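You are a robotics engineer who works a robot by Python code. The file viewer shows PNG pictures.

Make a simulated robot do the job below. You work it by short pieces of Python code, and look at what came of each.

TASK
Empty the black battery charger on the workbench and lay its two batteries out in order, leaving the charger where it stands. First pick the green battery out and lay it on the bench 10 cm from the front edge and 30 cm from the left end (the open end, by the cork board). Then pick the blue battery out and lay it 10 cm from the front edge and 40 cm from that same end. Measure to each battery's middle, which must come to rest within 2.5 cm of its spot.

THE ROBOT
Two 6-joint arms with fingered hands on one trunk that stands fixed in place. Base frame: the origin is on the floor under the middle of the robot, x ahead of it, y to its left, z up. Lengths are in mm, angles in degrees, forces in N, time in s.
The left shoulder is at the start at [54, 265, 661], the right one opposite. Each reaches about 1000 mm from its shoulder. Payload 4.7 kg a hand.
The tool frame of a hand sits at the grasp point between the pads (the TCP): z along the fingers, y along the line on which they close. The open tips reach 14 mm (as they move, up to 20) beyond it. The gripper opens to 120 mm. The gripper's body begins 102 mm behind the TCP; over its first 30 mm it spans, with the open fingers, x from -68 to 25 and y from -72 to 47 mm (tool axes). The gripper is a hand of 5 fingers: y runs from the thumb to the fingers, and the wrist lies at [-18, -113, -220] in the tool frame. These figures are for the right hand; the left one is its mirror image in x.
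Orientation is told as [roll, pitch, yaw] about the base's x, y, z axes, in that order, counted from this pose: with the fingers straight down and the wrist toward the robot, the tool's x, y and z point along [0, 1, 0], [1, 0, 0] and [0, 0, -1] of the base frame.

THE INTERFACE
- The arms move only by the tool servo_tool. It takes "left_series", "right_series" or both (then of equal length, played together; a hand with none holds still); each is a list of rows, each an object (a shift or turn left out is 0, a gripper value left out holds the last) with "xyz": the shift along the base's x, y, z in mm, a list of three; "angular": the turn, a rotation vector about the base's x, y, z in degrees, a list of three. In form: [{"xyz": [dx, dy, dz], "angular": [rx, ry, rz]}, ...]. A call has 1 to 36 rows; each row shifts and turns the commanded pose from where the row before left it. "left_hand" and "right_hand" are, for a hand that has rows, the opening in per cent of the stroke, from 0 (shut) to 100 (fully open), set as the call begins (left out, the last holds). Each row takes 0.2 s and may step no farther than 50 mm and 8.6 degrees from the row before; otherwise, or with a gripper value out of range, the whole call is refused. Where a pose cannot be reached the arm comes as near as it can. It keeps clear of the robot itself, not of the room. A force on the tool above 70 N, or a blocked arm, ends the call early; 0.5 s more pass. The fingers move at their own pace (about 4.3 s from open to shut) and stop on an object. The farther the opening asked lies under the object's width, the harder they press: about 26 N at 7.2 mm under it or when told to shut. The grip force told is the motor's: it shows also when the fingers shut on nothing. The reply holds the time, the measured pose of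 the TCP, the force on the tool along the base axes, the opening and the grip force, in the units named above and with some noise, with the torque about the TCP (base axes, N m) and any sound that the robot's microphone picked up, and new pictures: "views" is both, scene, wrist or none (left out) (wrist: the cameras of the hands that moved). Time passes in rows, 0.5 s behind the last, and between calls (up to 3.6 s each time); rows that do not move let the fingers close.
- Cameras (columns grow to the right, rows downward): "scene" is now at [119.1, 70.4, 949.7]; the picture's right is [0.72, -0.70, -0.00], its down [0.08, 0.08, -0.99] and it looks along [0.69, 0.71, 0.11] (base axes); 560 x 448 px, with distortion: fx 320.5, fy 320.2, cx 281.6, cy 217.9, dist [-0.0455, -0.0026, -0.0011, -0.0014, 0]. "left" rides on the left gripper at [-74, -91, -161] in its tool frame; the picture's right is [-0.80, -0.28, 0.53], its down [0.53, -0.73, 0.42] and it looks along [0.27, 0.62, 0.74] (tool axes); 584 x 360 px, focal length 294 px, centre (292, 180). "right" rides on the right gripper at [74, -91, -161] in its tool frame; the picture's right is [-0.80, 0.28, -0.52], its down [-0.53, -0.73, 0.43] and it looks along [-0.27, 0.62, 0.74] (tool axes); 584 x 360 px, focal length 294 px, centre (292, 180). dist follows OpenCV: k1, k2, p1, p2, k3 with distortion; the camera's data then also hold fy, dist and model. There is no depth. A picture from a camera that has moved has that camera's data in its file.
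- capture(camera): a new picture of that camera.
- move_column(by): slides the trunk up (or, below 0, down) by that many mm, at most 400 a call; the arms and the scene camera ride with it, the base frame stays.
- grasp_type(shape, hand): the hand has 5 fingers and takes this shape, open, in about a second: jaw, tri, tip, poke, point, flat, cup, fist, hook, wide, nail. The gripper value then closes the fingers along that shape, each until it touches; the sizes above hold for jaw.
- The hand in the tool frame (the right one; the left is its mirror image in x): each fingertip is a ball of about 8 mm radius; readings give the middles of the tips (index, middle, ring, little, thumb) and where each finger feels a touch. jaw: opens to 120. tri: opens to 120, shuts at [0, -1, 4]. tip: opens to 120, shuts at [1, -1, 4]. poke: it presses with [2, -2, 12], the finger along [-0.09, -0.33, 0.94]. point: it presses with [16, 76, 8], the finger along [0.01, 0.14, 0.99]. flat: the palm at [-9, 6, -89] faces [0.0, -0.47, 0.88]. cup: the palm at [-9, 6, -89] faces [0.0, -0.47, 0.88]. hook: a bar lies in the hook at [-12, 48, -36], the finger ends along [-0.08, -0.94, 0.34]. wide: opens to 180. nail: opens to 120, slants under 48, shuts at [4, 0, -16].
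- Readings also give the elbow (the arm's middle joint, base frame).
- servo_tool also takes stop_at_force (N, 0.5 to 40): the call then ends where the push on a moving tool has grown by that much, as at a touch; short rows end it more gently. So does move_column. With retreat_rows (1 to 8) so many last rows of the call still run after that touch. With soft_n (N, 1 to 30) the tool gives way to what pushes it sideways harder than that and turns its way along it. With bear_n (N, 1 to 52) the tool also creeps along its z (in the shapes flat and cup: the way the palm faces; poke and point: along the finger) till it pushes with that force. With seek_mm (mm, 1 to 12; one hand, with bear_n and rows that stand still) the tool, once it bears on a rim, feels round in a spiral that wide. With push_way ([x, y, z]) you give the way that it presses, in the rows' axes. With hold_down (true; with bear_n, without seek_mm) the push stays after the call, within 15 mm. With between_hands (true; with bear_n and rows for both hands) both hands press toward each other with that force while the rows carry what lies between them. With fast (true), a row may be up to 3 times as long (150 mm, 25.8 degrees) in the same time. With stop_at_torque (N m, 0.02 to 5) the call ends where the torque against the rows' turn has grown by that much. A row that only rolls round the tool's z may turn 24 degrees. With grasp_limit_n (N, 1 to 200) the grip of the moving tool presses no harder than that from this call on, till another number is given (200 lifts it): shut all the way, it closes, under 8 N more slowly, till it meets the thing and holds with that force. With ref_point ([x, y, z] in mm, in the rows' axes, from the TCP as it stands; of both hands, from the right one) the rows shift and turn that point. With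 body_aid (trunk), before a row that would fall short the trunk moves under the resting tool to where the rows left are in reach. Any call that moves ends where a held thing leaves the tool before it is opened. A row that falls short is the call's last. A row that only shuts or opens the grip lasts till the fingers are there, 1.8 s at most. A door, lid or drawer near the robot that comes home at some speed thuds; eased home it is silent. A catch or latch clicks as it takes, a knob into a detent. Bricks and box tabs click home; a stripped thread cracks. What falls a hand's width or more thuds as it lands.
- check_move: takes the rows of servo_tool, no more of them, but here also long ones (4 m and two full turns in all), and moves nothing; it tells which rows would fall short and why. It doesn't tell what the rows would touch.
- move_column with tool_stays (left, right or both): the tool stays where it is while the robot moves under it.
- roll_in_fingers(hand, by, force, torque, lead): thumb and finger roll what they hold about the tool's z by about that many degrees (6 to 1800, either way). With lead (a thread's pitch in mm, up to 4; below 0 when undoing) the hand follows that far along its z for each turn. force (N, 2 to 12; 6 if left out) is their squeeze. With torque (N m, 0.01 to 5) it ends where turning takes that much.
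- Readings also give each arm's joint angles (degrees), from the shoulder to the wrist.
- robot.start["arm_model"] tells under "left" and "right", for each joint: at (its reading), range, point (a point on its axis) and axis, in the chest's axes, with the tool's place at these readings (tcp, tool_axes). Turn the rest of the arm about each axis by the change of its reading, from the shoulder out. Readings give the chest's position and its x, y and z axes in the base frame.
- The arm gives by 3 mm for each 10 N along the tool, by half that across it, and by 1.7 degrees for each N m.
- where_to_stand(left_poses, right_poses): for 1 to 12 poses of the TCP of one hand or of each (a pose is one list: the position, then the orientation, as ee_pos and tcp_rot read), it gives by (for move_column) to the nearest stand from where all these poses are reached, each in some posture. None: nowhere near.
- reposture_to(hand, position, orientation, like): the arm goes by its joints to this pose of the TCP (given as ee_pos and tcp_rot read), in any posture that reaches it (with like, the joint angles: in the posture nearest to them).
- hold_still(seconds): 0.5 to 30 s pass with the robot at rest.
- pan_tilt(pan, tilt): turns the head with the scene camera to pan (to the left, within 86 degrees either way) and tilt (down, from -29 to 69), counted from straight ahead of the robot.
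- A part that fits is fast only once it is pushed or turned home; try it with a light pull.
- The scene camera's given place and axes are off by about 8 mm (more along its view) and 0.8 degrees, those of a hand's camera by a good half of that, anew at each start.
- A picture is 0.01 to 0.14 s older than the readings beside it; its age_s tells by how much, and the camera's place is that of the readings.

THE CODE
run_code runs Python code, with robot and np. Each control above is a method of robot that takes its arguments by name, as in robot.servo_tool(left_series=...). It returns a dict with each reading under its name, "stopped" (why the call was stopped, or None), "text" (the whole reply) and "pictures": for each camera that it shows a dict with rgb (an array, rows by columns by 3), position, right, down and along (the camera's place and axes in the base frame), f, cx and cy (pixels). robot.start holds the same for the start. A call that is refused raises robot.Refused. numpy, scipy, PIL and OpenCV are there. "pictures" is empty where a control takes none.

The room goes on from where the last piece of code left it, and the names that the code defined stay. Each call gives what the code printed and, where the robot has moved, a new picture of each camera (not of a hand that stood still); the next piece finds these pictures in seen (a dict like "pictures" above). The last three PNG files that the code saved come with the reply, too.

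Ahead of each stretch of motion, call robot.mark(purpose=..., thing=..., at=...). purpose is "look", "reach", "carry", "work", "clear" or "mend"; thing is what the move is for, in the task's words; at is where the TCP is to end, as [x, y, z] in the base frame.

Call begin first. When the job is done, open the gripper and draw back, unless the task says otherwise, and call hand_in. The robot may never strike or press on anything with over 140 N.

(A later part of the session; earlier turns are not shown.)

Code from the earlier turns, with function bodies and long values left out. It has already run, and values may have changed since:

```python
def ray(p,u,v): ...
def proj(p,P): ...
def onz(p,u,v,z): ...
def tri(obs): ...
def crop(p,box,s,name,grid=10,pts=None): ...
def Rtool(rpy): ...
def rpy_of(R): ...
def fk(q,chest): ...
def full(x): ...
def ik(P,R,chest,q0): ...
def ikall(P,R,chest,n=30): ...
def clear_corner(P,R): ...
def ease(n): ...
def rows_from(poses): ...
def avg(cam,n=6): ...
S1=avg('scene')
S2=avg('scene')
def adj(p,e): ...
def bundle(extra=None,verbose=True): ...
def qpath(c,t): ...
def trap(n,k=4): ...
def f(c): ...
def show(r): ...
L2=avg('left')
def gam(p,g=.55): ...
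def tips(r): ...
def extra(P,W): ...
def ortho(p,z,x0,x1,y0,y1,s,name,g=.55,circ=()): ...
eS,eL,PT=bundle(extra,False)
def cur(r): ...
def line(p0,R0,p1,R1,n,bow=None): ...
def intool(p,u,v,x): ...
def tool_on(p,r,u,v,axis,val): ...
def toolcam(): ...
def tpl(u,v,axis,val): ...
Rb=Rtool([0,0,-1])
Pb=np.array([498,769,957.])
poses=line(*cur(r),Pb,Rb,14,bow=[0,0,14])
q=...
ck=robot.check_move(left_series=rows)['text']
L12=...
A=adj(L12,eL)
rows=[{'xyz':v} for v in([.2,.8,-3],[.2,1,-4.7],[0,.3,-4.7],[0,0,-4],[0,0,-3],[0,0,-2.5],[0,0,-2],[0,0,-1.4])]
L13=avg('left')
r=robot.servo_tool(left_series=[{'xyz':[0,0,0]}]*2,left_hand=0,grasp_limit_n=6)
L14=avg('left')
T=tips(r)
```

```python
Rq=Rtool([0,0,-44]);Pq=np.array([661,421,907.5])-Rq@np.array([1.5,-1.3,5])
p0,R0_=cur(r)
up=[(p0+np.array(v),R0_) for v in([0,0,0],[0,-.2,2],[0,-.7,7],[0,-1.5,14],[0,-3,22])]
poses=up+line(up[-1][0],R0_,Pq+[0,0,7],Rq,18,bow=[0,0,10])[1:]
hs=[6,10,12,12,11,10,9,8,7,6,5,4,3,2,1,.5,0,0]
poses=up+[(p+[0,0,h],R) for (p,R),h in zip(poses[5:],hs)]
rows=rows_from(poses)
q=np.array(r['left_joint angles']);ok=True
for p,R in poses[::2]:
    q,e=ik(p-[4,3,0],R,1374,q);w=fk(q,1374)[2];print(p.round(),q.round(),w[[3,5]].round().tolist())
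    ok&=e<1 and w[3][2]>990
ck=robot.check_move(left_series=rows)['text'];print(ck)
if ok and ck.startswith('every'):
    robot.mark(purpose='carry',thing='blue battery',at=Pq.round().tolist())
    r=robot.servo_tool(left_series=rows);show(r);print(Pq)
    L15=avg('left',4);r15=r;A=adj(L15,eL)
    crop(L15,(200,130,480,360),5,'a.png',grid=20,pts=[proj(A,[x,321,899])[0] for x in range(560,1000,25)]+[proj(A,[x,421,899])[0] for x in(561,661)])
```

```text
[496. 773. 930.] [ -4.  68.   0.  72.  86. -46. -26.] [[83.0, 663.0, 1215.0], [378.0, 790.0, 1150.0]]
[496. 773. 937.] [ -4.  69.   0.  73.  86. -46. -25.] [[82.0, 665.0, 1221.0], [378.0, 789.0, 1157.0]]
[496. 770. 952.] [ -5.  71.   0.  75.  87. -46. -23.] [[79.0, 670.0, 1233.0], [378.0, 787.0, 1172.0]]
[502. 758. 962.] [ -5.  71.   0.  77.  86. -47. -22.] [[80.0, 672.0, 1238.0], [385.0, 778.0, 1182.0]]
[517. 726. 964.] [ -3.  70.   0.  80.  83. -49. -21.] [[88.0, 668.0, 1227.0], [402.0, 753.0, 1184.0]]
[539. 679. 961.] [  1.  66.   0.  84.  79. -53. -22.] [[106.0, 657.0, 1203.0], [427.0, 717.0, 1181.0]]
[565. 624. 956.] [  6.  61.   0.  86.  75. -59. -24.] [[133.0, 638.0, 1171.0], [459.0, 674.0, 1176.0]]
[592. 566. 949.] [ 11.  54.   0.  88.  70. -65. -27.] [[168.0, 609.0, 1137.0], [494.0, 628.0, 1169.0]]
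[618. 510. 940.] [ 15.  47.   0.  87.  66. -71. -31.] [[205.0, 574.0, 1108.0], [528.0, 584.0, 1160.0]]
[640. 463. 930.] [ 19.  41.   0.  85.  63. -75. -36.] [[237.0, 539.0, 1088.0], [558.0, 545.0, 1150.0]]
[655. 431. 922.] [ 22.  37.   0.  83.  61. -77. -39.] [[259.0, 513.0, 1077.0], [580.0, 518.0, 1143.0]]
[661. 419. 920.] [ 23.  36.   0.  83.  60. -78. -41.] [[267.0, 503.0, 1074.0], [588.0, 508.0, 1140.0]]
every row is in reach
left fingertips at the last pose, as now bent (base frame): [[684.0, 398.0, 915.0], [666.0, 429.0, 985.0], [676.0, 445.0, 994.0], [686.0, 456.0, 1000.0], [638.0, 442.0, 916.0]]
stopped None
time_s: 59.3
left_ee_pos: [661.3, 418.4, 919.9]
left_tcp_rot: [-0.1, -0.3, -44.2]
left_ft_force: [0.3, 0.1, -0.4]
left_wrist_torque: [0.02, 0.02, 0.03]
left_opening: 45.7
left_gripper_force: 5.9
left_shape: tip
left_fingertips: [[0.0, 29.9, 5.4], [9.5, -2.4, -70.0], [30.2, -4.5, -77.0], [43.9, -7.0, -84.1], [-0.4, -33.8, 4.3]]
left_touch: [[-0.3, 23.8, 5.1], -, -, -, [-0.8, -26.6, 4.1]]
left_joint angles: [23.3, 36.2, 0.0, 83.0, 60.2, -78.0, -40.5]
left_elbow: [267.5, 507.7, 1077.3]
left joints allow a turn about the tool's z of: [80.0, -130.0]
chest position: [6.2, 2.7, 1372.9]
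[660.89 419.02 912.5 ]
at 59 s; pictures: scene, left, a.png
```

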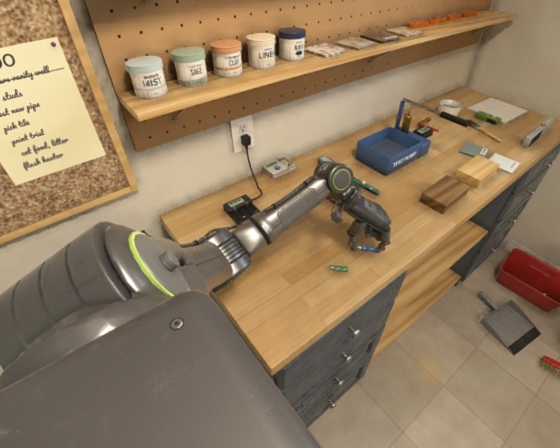

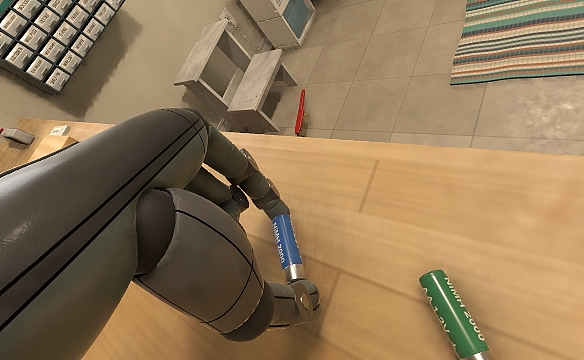

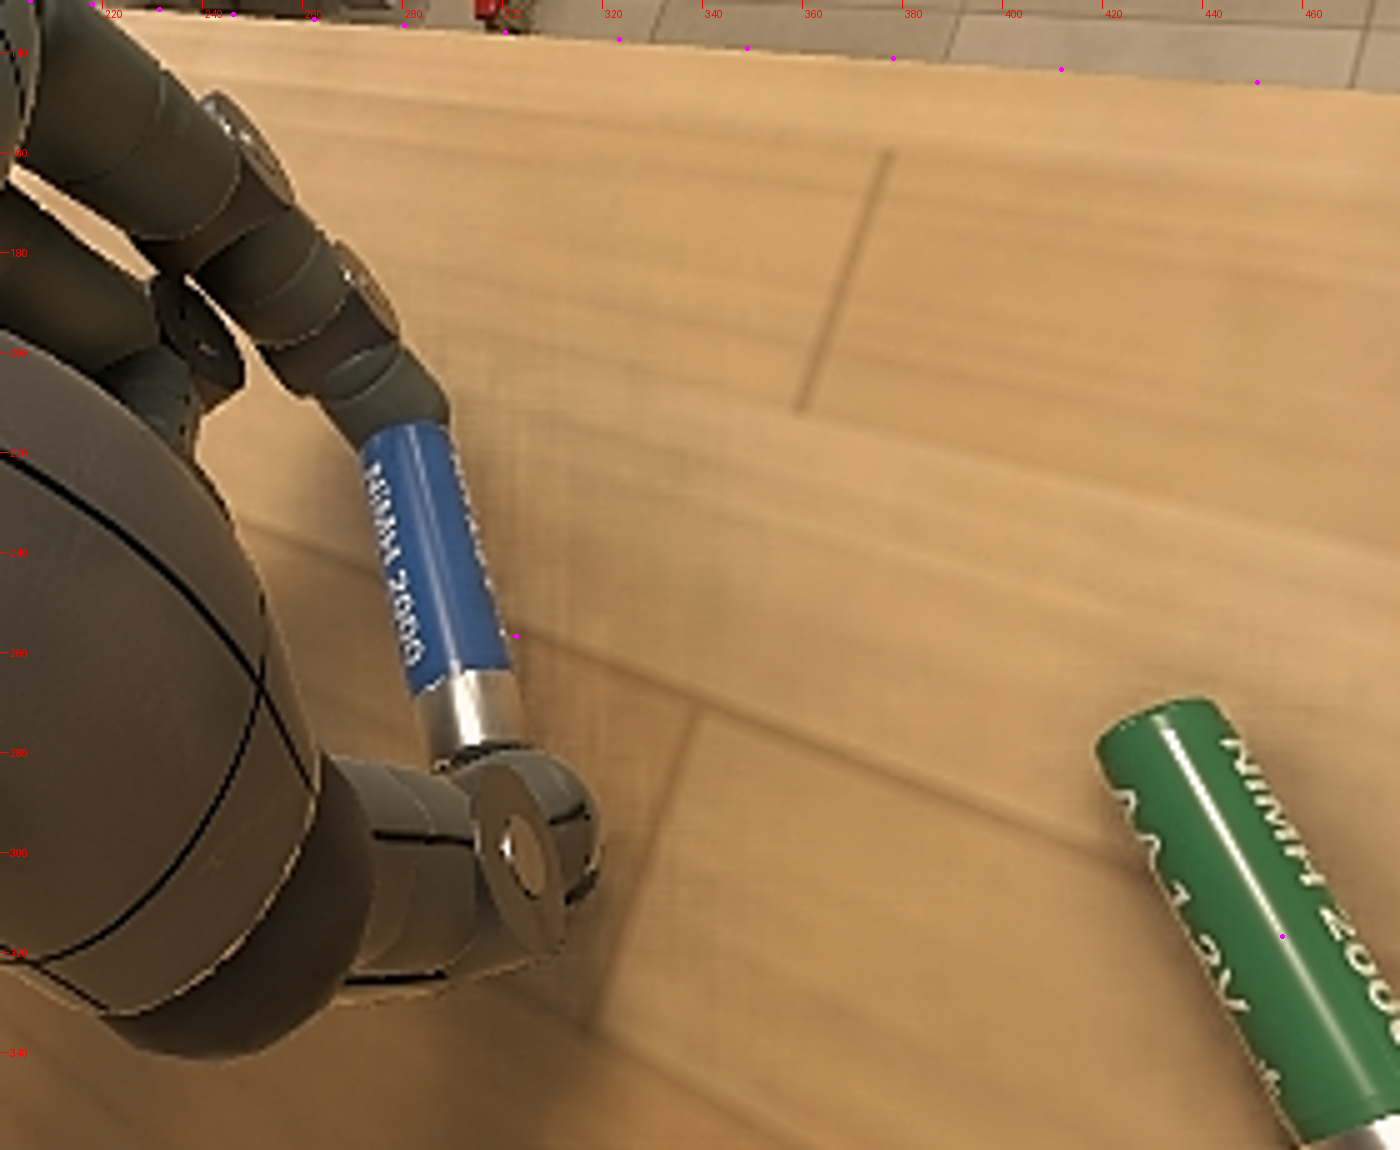

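```python
rows=[{'xyz':[0,0,-z]} for z in(2,2,1.5,1,1,.7,.7,.7,.7,.7,.7)]
r=robot.servo_tool(left_series=rows,stop_at_force=4);show(r)
L16=avg('left',4);r16=r;print(tips(r)[[0,4]])
crop(gam(L16,.8),(245,190,345,320),9,'a.png',grid=5)
```

```text
stopped stopped in row 7 (left hand): the force on the tool changed by as much as was asked; the commanded pose now lies on the row's line, as far along as the tool got
time_s: 61.1
left_ee_pos: [662.1, 418.8, 915.3]
left_tcp_rot: [-0.1, -0.3, -44.3]
left_ft_force: [0.4, -0.9, 1.6]
left_wrist_torque: [0.0, -0.01, -0.01]
left_opening: 45.7
left_gripper_force: 6.6
left_shape: tip
left_fingertips: [[0.0, 29.9, 5.4], [9.5, -2.4, -70.0], [30.2, -4.5, -77.0], [43.9, -7.0, -84.1], [-0.4, -33.8, 4.3]]
left_touch: [[-1.0, 26.1, 6.6], -, -, -, [-1.5, -28.2, 4.6]]
left_joint angles: [23.2, 35.9, 0.0, 82.4, 60.1, -77.5, -41.1]
left_elbow: [271.1, 503.7, 1074.5]
left joints allow a turn about the tool's z of: [80.0, -140.0]
chest position: [5.9, 2.6, 1372.9]
stopped in row 7 (left hand): the force on the tool changed by as much as was asked; the commanded pose now lies on the row's line, as far along as the tool got
[[683.51 397.89 910.06]
 [637.64 442.1  910.82]]
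at 61 s; pictures: scene, left, a.png
```

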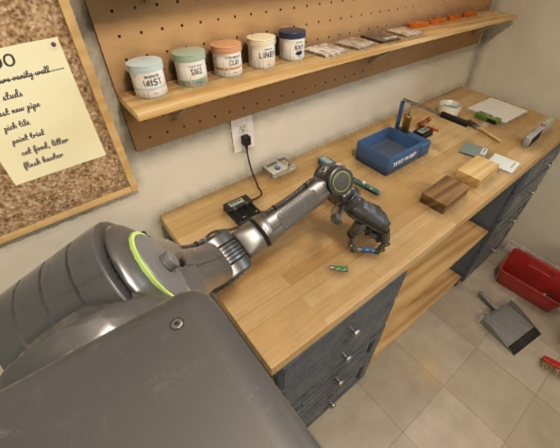

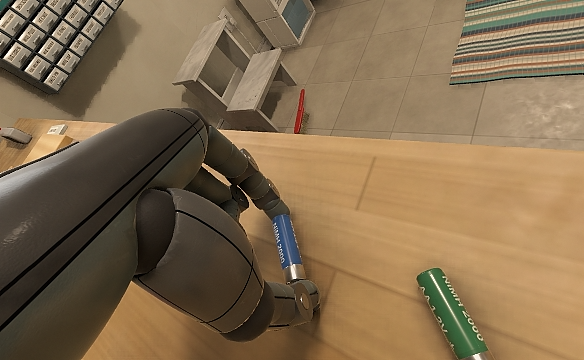

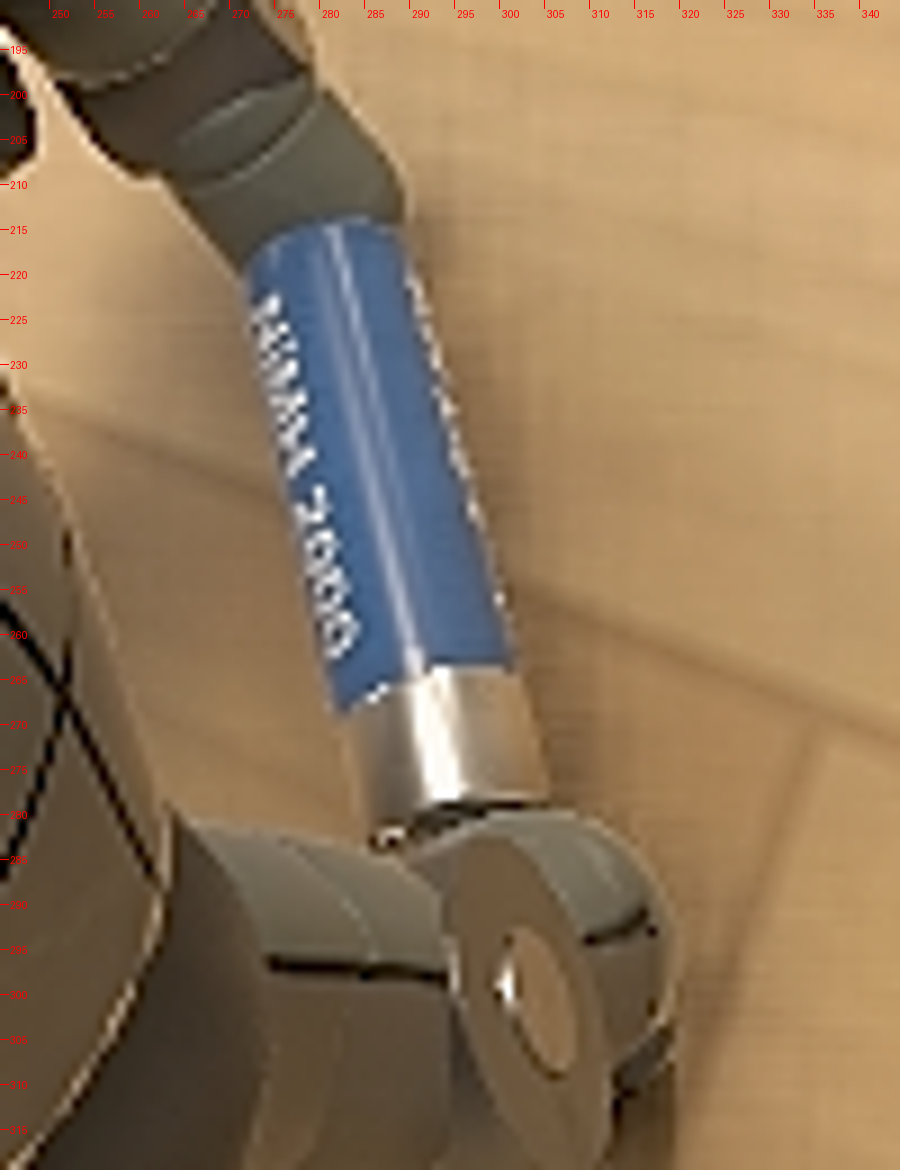

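```python
robot.mark(purpose='clear',thing='blue battery',at=r['left_ee_pos'])
r=robot.servo_tool(left_series=[{'xyz':[0,0,0]}]*2,left_hand=49);show(r)
La=robot.capture(camera='left')['pictures']['left']
L17=avg('left',4);r17=r
print(np.abs(La['rgb'][205:290,265:320].astype(float)-L17['rgb'][205:290,265:320]).mean())
crop(gam(L17,.8),(245,190,345,320),9,'a.png',grid=5)
```

```text
stopped None
time_s: 63.0
left_ee_pos: [662.1, 418.6, 914.5]
left_tcp_rot: [-0.1, -0.3, -44.3]
left_ft_force: [-0.6, -0.8, 0.0]
left_mean force: [-0.12, 0.08, 1.2]
left_wrist_torque: [0.0, 0.01, -0.03]
left_opening: 53.7
left_gripper_force: 0.0
left_shape: tip
left_fingertips: [[-1.2, 33.3, 4.1], [10.2, -3.6, -59.4], [29.4, -7.9, -70.0], [43.5, -9.0, -77.0], [-1.2, -33.2, 3.5]]
left_touch: [[-0.6, 28.6, 6.1], -, -, -, [-2.3, -27.9, 5.4]]
left_joint angles: [23.1, 35.9, 0.0, 82.4, 60.0, -77.5, -41.1]
left_elbow: [267.4, 502.1, 1072.1]
left joints allow a turn about the tool's z of: [80.0, -140.0]
chest position: [6.1, 2.7, 1372.9]
1.593939393939394
at 63 s; pictures: scene, left, a.png
```

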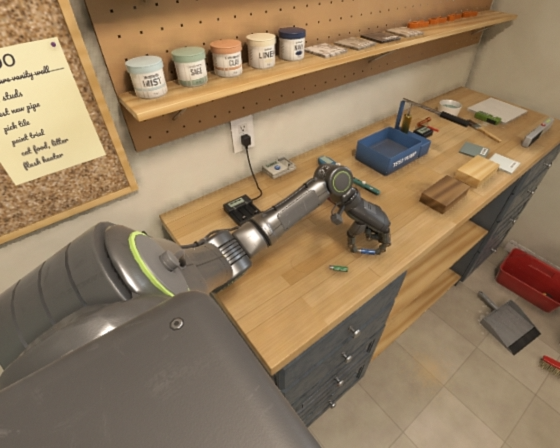

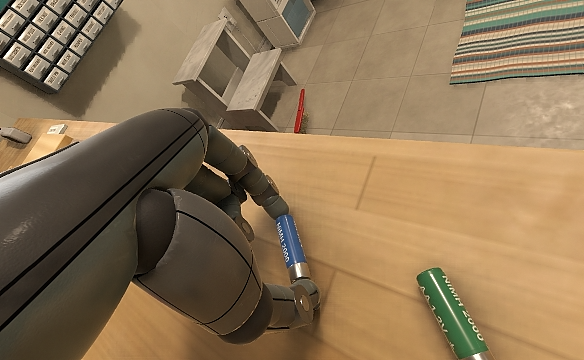

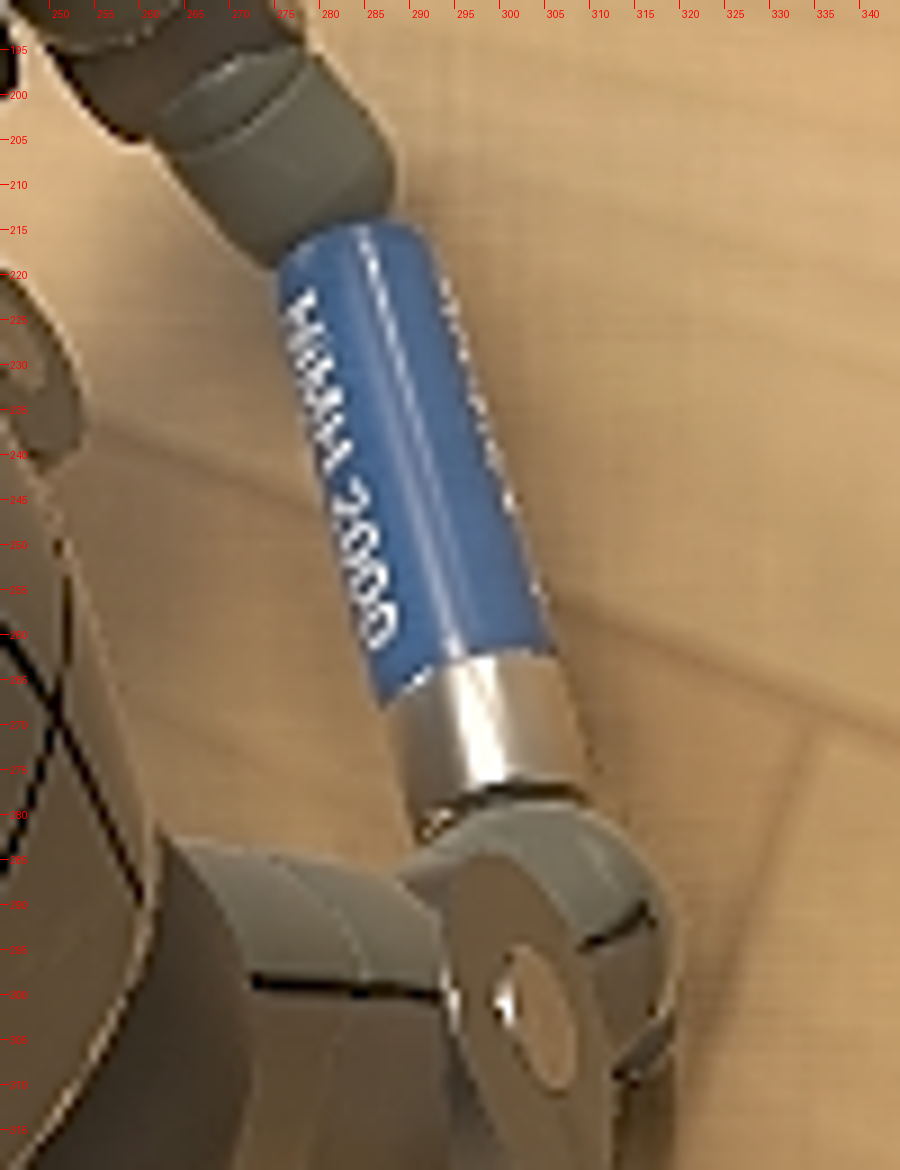

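```python
cam=np.array(seen['scene']['position']);qn=np.array(r['left_joint angles'])
def segd(a,b,c,d):
    t=np.linspace(0,1,40)[:,None];A=a+(b-a)*t;B=c+(d-c)*t
    return np.linalg.norm(A[:,None]-B[None],axis=2).min()
for P in ([662,418,915],[662,418,1050],[640,418,1080],[620,430,1100],[640,380,1030],[660,340,1030],[640,300,1050],[620,260,1060],[600,450,1080]):
    q,e=ik(np.array(P)-[4,3,0],Rq,1373,qn);p,R,w=fk(q,1373)
    segs=[(w[1],w[3]),(w[3],w[5]),(w[5],p)]
    print(P,q.round(),round(e),w[3].round(),[round(min(segd(cam,np.array(X,float),*sg) for sg in segs)) for X in([561,421,907],[661,421,907],[480,770,915])])
```

```text
[662, 418, 915] [ 23.  36.   0.  82.  60. -78. -41.] 0 [ 267.  501. 1072.] [95, 10, 59]
[662, 418, 1050] [ 29.  44.   0.  92.  66. -87. -28.] 0 [ 295.  541. 1129.] [161, 95, 14]
[640, 418, 1080] [ 28.  47.   0.  98.  69. -88. -23.] 0 [ 284.  561. 1144.] [162, 102, 37]
[620, 430, 1100] [ 27.  52.   0. 101.  74. -88. -21.] 0 [ 267.  585. 1163.] [163, 112, 68]
[640, 380, 1030] [ 26.  40.   0.  99.  62. -88. -24.] 0 [ 281.  523. 1100.] [132, 58, 21]
[660, 340, 1030] [ 29.  34.   0.  98.  56. -91. -23.] 0 [ 308.  483. 1087.] [149, 85, 62]
[640, 300, 1050] [ 30.  31.   0. 106.  53. -96. -18.] 0 [ 313.  462. 1076.] [124, 94, 83]
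[620, 260, 1060] [  30.   26.    0.  112.   49. -101.  -14.] 0 [ 318.  431. 1061.] [90, 95, 109]
[600, 450, 1080] [ 22.  55.   0. 102.  76. -84. -23.] 0 [ 236.  603. 1164.] [145, 107, 83]
at 63 s; pictures: none, as the robot has not moved
```

```python
rows=[{'xyz':v} for v in([0,0,.5],[0,0,.7],[0,0,2],[0,0,6],[0,0,12],[-1,-3,18],[-4,-11,21],[-7,-20,21],[-8,-26,19],[-8,-27,15],[-7,-22,11],[-5,-14,7],[-2,-5,3])]
ck=robot.check_move(left_series=rows)['text'];print(ck)
if ck.startswith('every'):
    robot.mark(purpose='clear',thing='blue battery',at=[620,290,1050])
    r=robot.servo_tool(left_series=rows,left_hand=100);show(r)
    S9=avg('scene');L18=avg('left',4);A=adj(S9,eS)
    th=np.linspace(0,2*np.pi,24,endpoint=False)
    pts=[proj(A,[x+25*np.cos(t),421+25*np.sin(t),907])[0] for x in(561,661) for t in th]
    crop(S9,(315,225,395,290),14,'a.png',grid=5,pts=pts)
    both=np.concatenate([gam(S2,.7)[180:240,212:277],gam(S9,.7)[180:240,212:277]],1)
    crop(both,(0,0,130,60),12,'b.png',grid=0)
    ortho(adj(L18,eL),907,510,720,300,480,5,'c.png',g=.9,circ=[(561,421,25),(661,421,25)])
```

```text
every row is in reach
left fingertips at the last pose, as now bent (base frame): [[643.0, 267.0, 1047.0], [624.0, 301.0, 1111.0], [635.0, 318.0, 1121.0], [644.0, 328.0, 1128.0], [596.0, 313.0, 1047.0]]
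stopped None
time_s: 67.5
left_ee_pos: [620.6, 290.6, 1049.3]
left_tcp_rot: [0.0, -0.3, -44.2]
left_ft_force: [-0.6, -0.6, 0.6]
left_wrist_torque: [-0.01, 0.02, -0.01]
left_opening: 113.0
left_gripper_force: 0.1
left_shape: tip
left_fingertips: [[-0.8, 65.7, 3.9], [9.8, -4.4, -56.1], [29.0, -8.9, -66.7], [43.0, -9.2, -73.4], [0.4, -68.8, 1.8]]
left_joint angles: [27.9, 30.4, 0.0, 110.2, 53.2, -97.2, -15.3]
left_elbow: [303.7, 464.6, 1068.5]
left joints allow a turn about the tool's z of: [50.0, -70.0]
chest position: [4.6, 1.5, 1374.7]
at 71 s; pictures: scene, left, a.png, b.png, c.png
```

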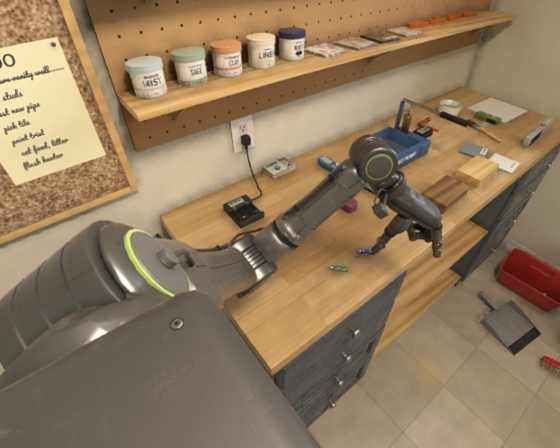

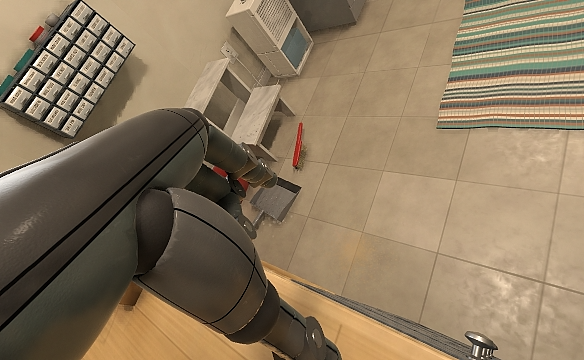

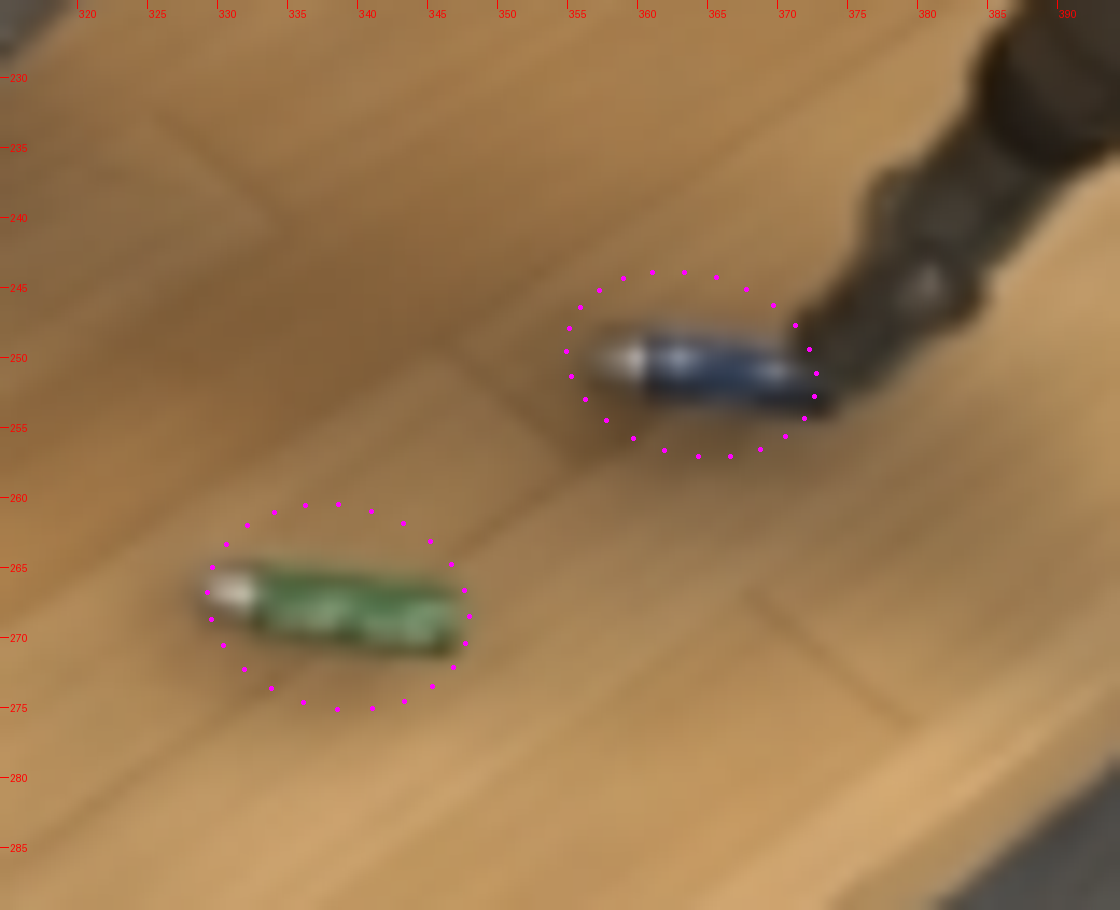

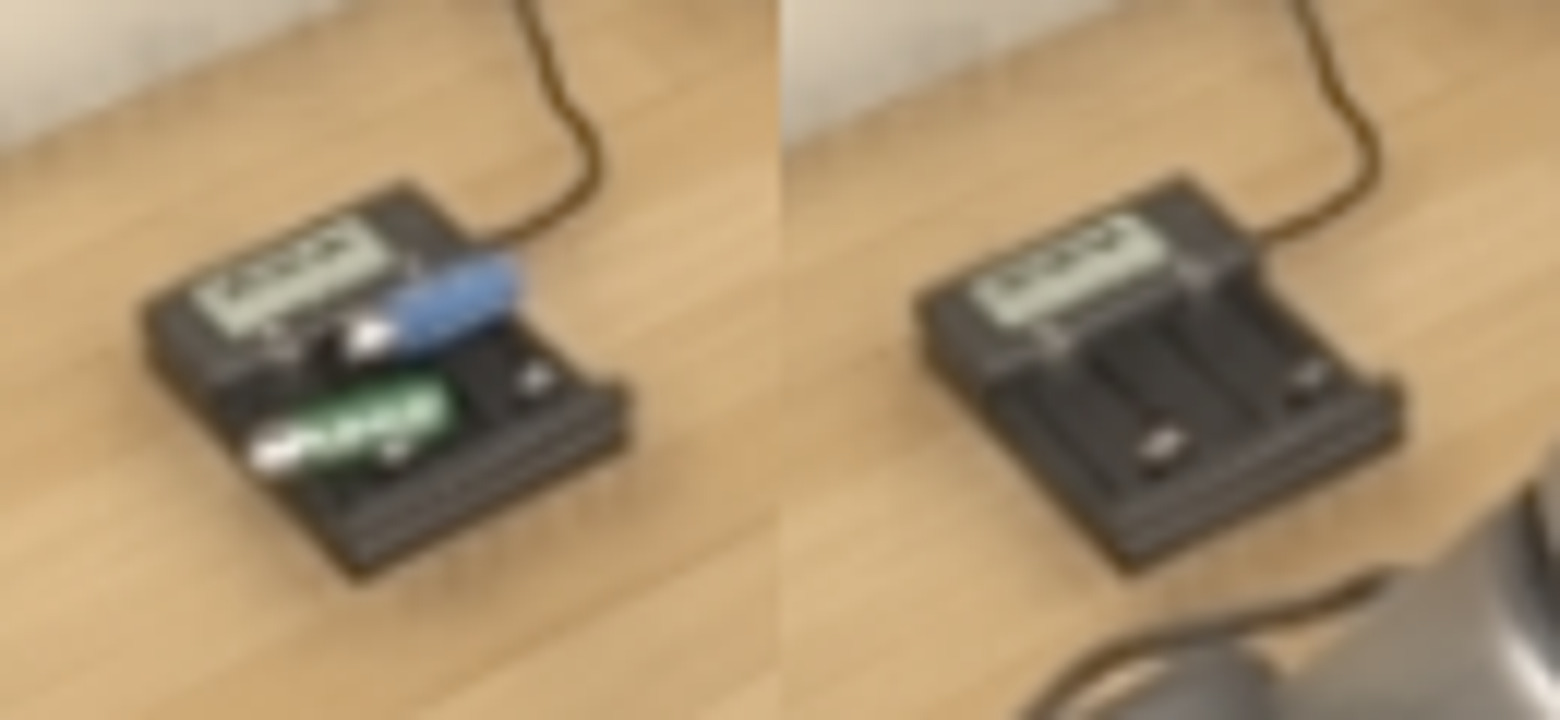

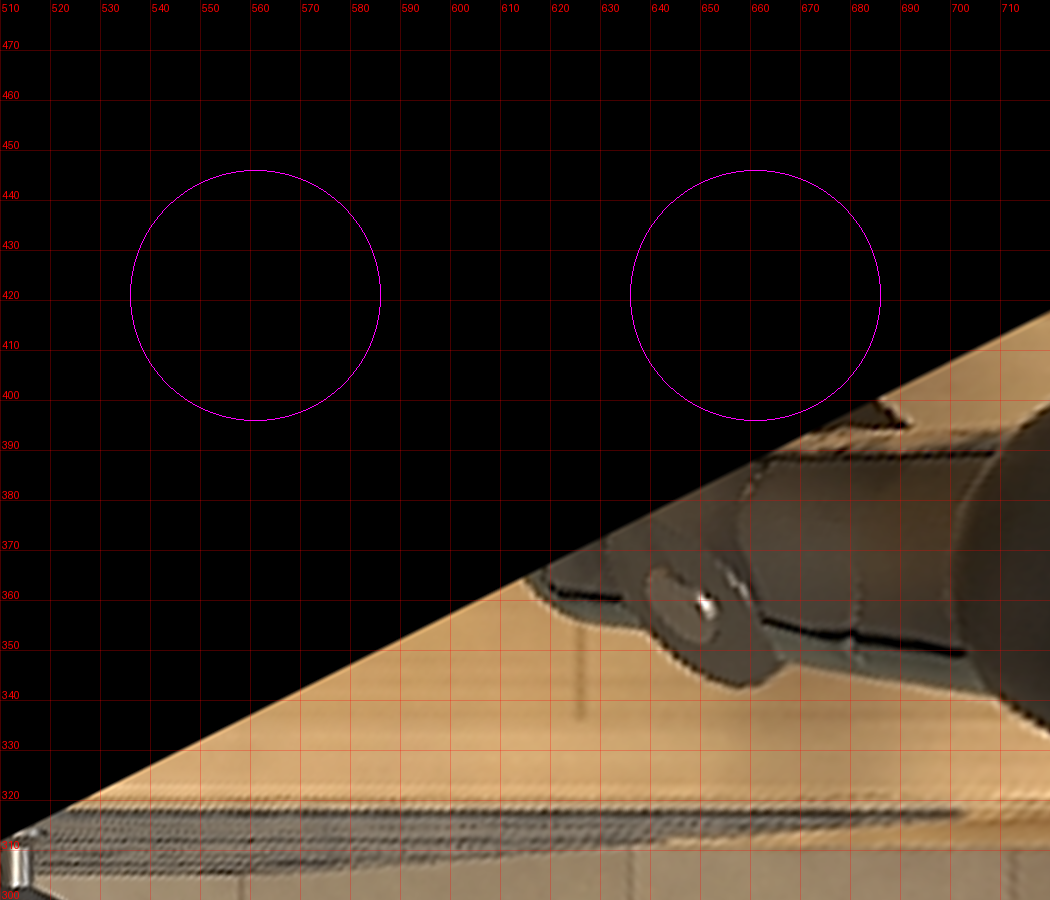

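```python
S10=avg('scene',4);A=adj(S10,eS);c0=PT['corner']
for n,uv in(('green',(338.3,267.8)),('blue',(365.3,251.2))):
    print(n,'from left end, from front edge:',(onz(A,*uv,907)-c0)[:2].round())
print('change',np.abs(S10['rgb'][240:278,325:378].astype(float)-S9['rgb'][240:278,325:378]).mean())
```

```text
green from left end, from front edge: [299. 102.]
blue from left end, from front edge: [401.  97.]
change 0.4374379344587885
at 75 s; pictures: none, as the robot has not moved
```

Request:
hand_in()

```text
Handed in.
```

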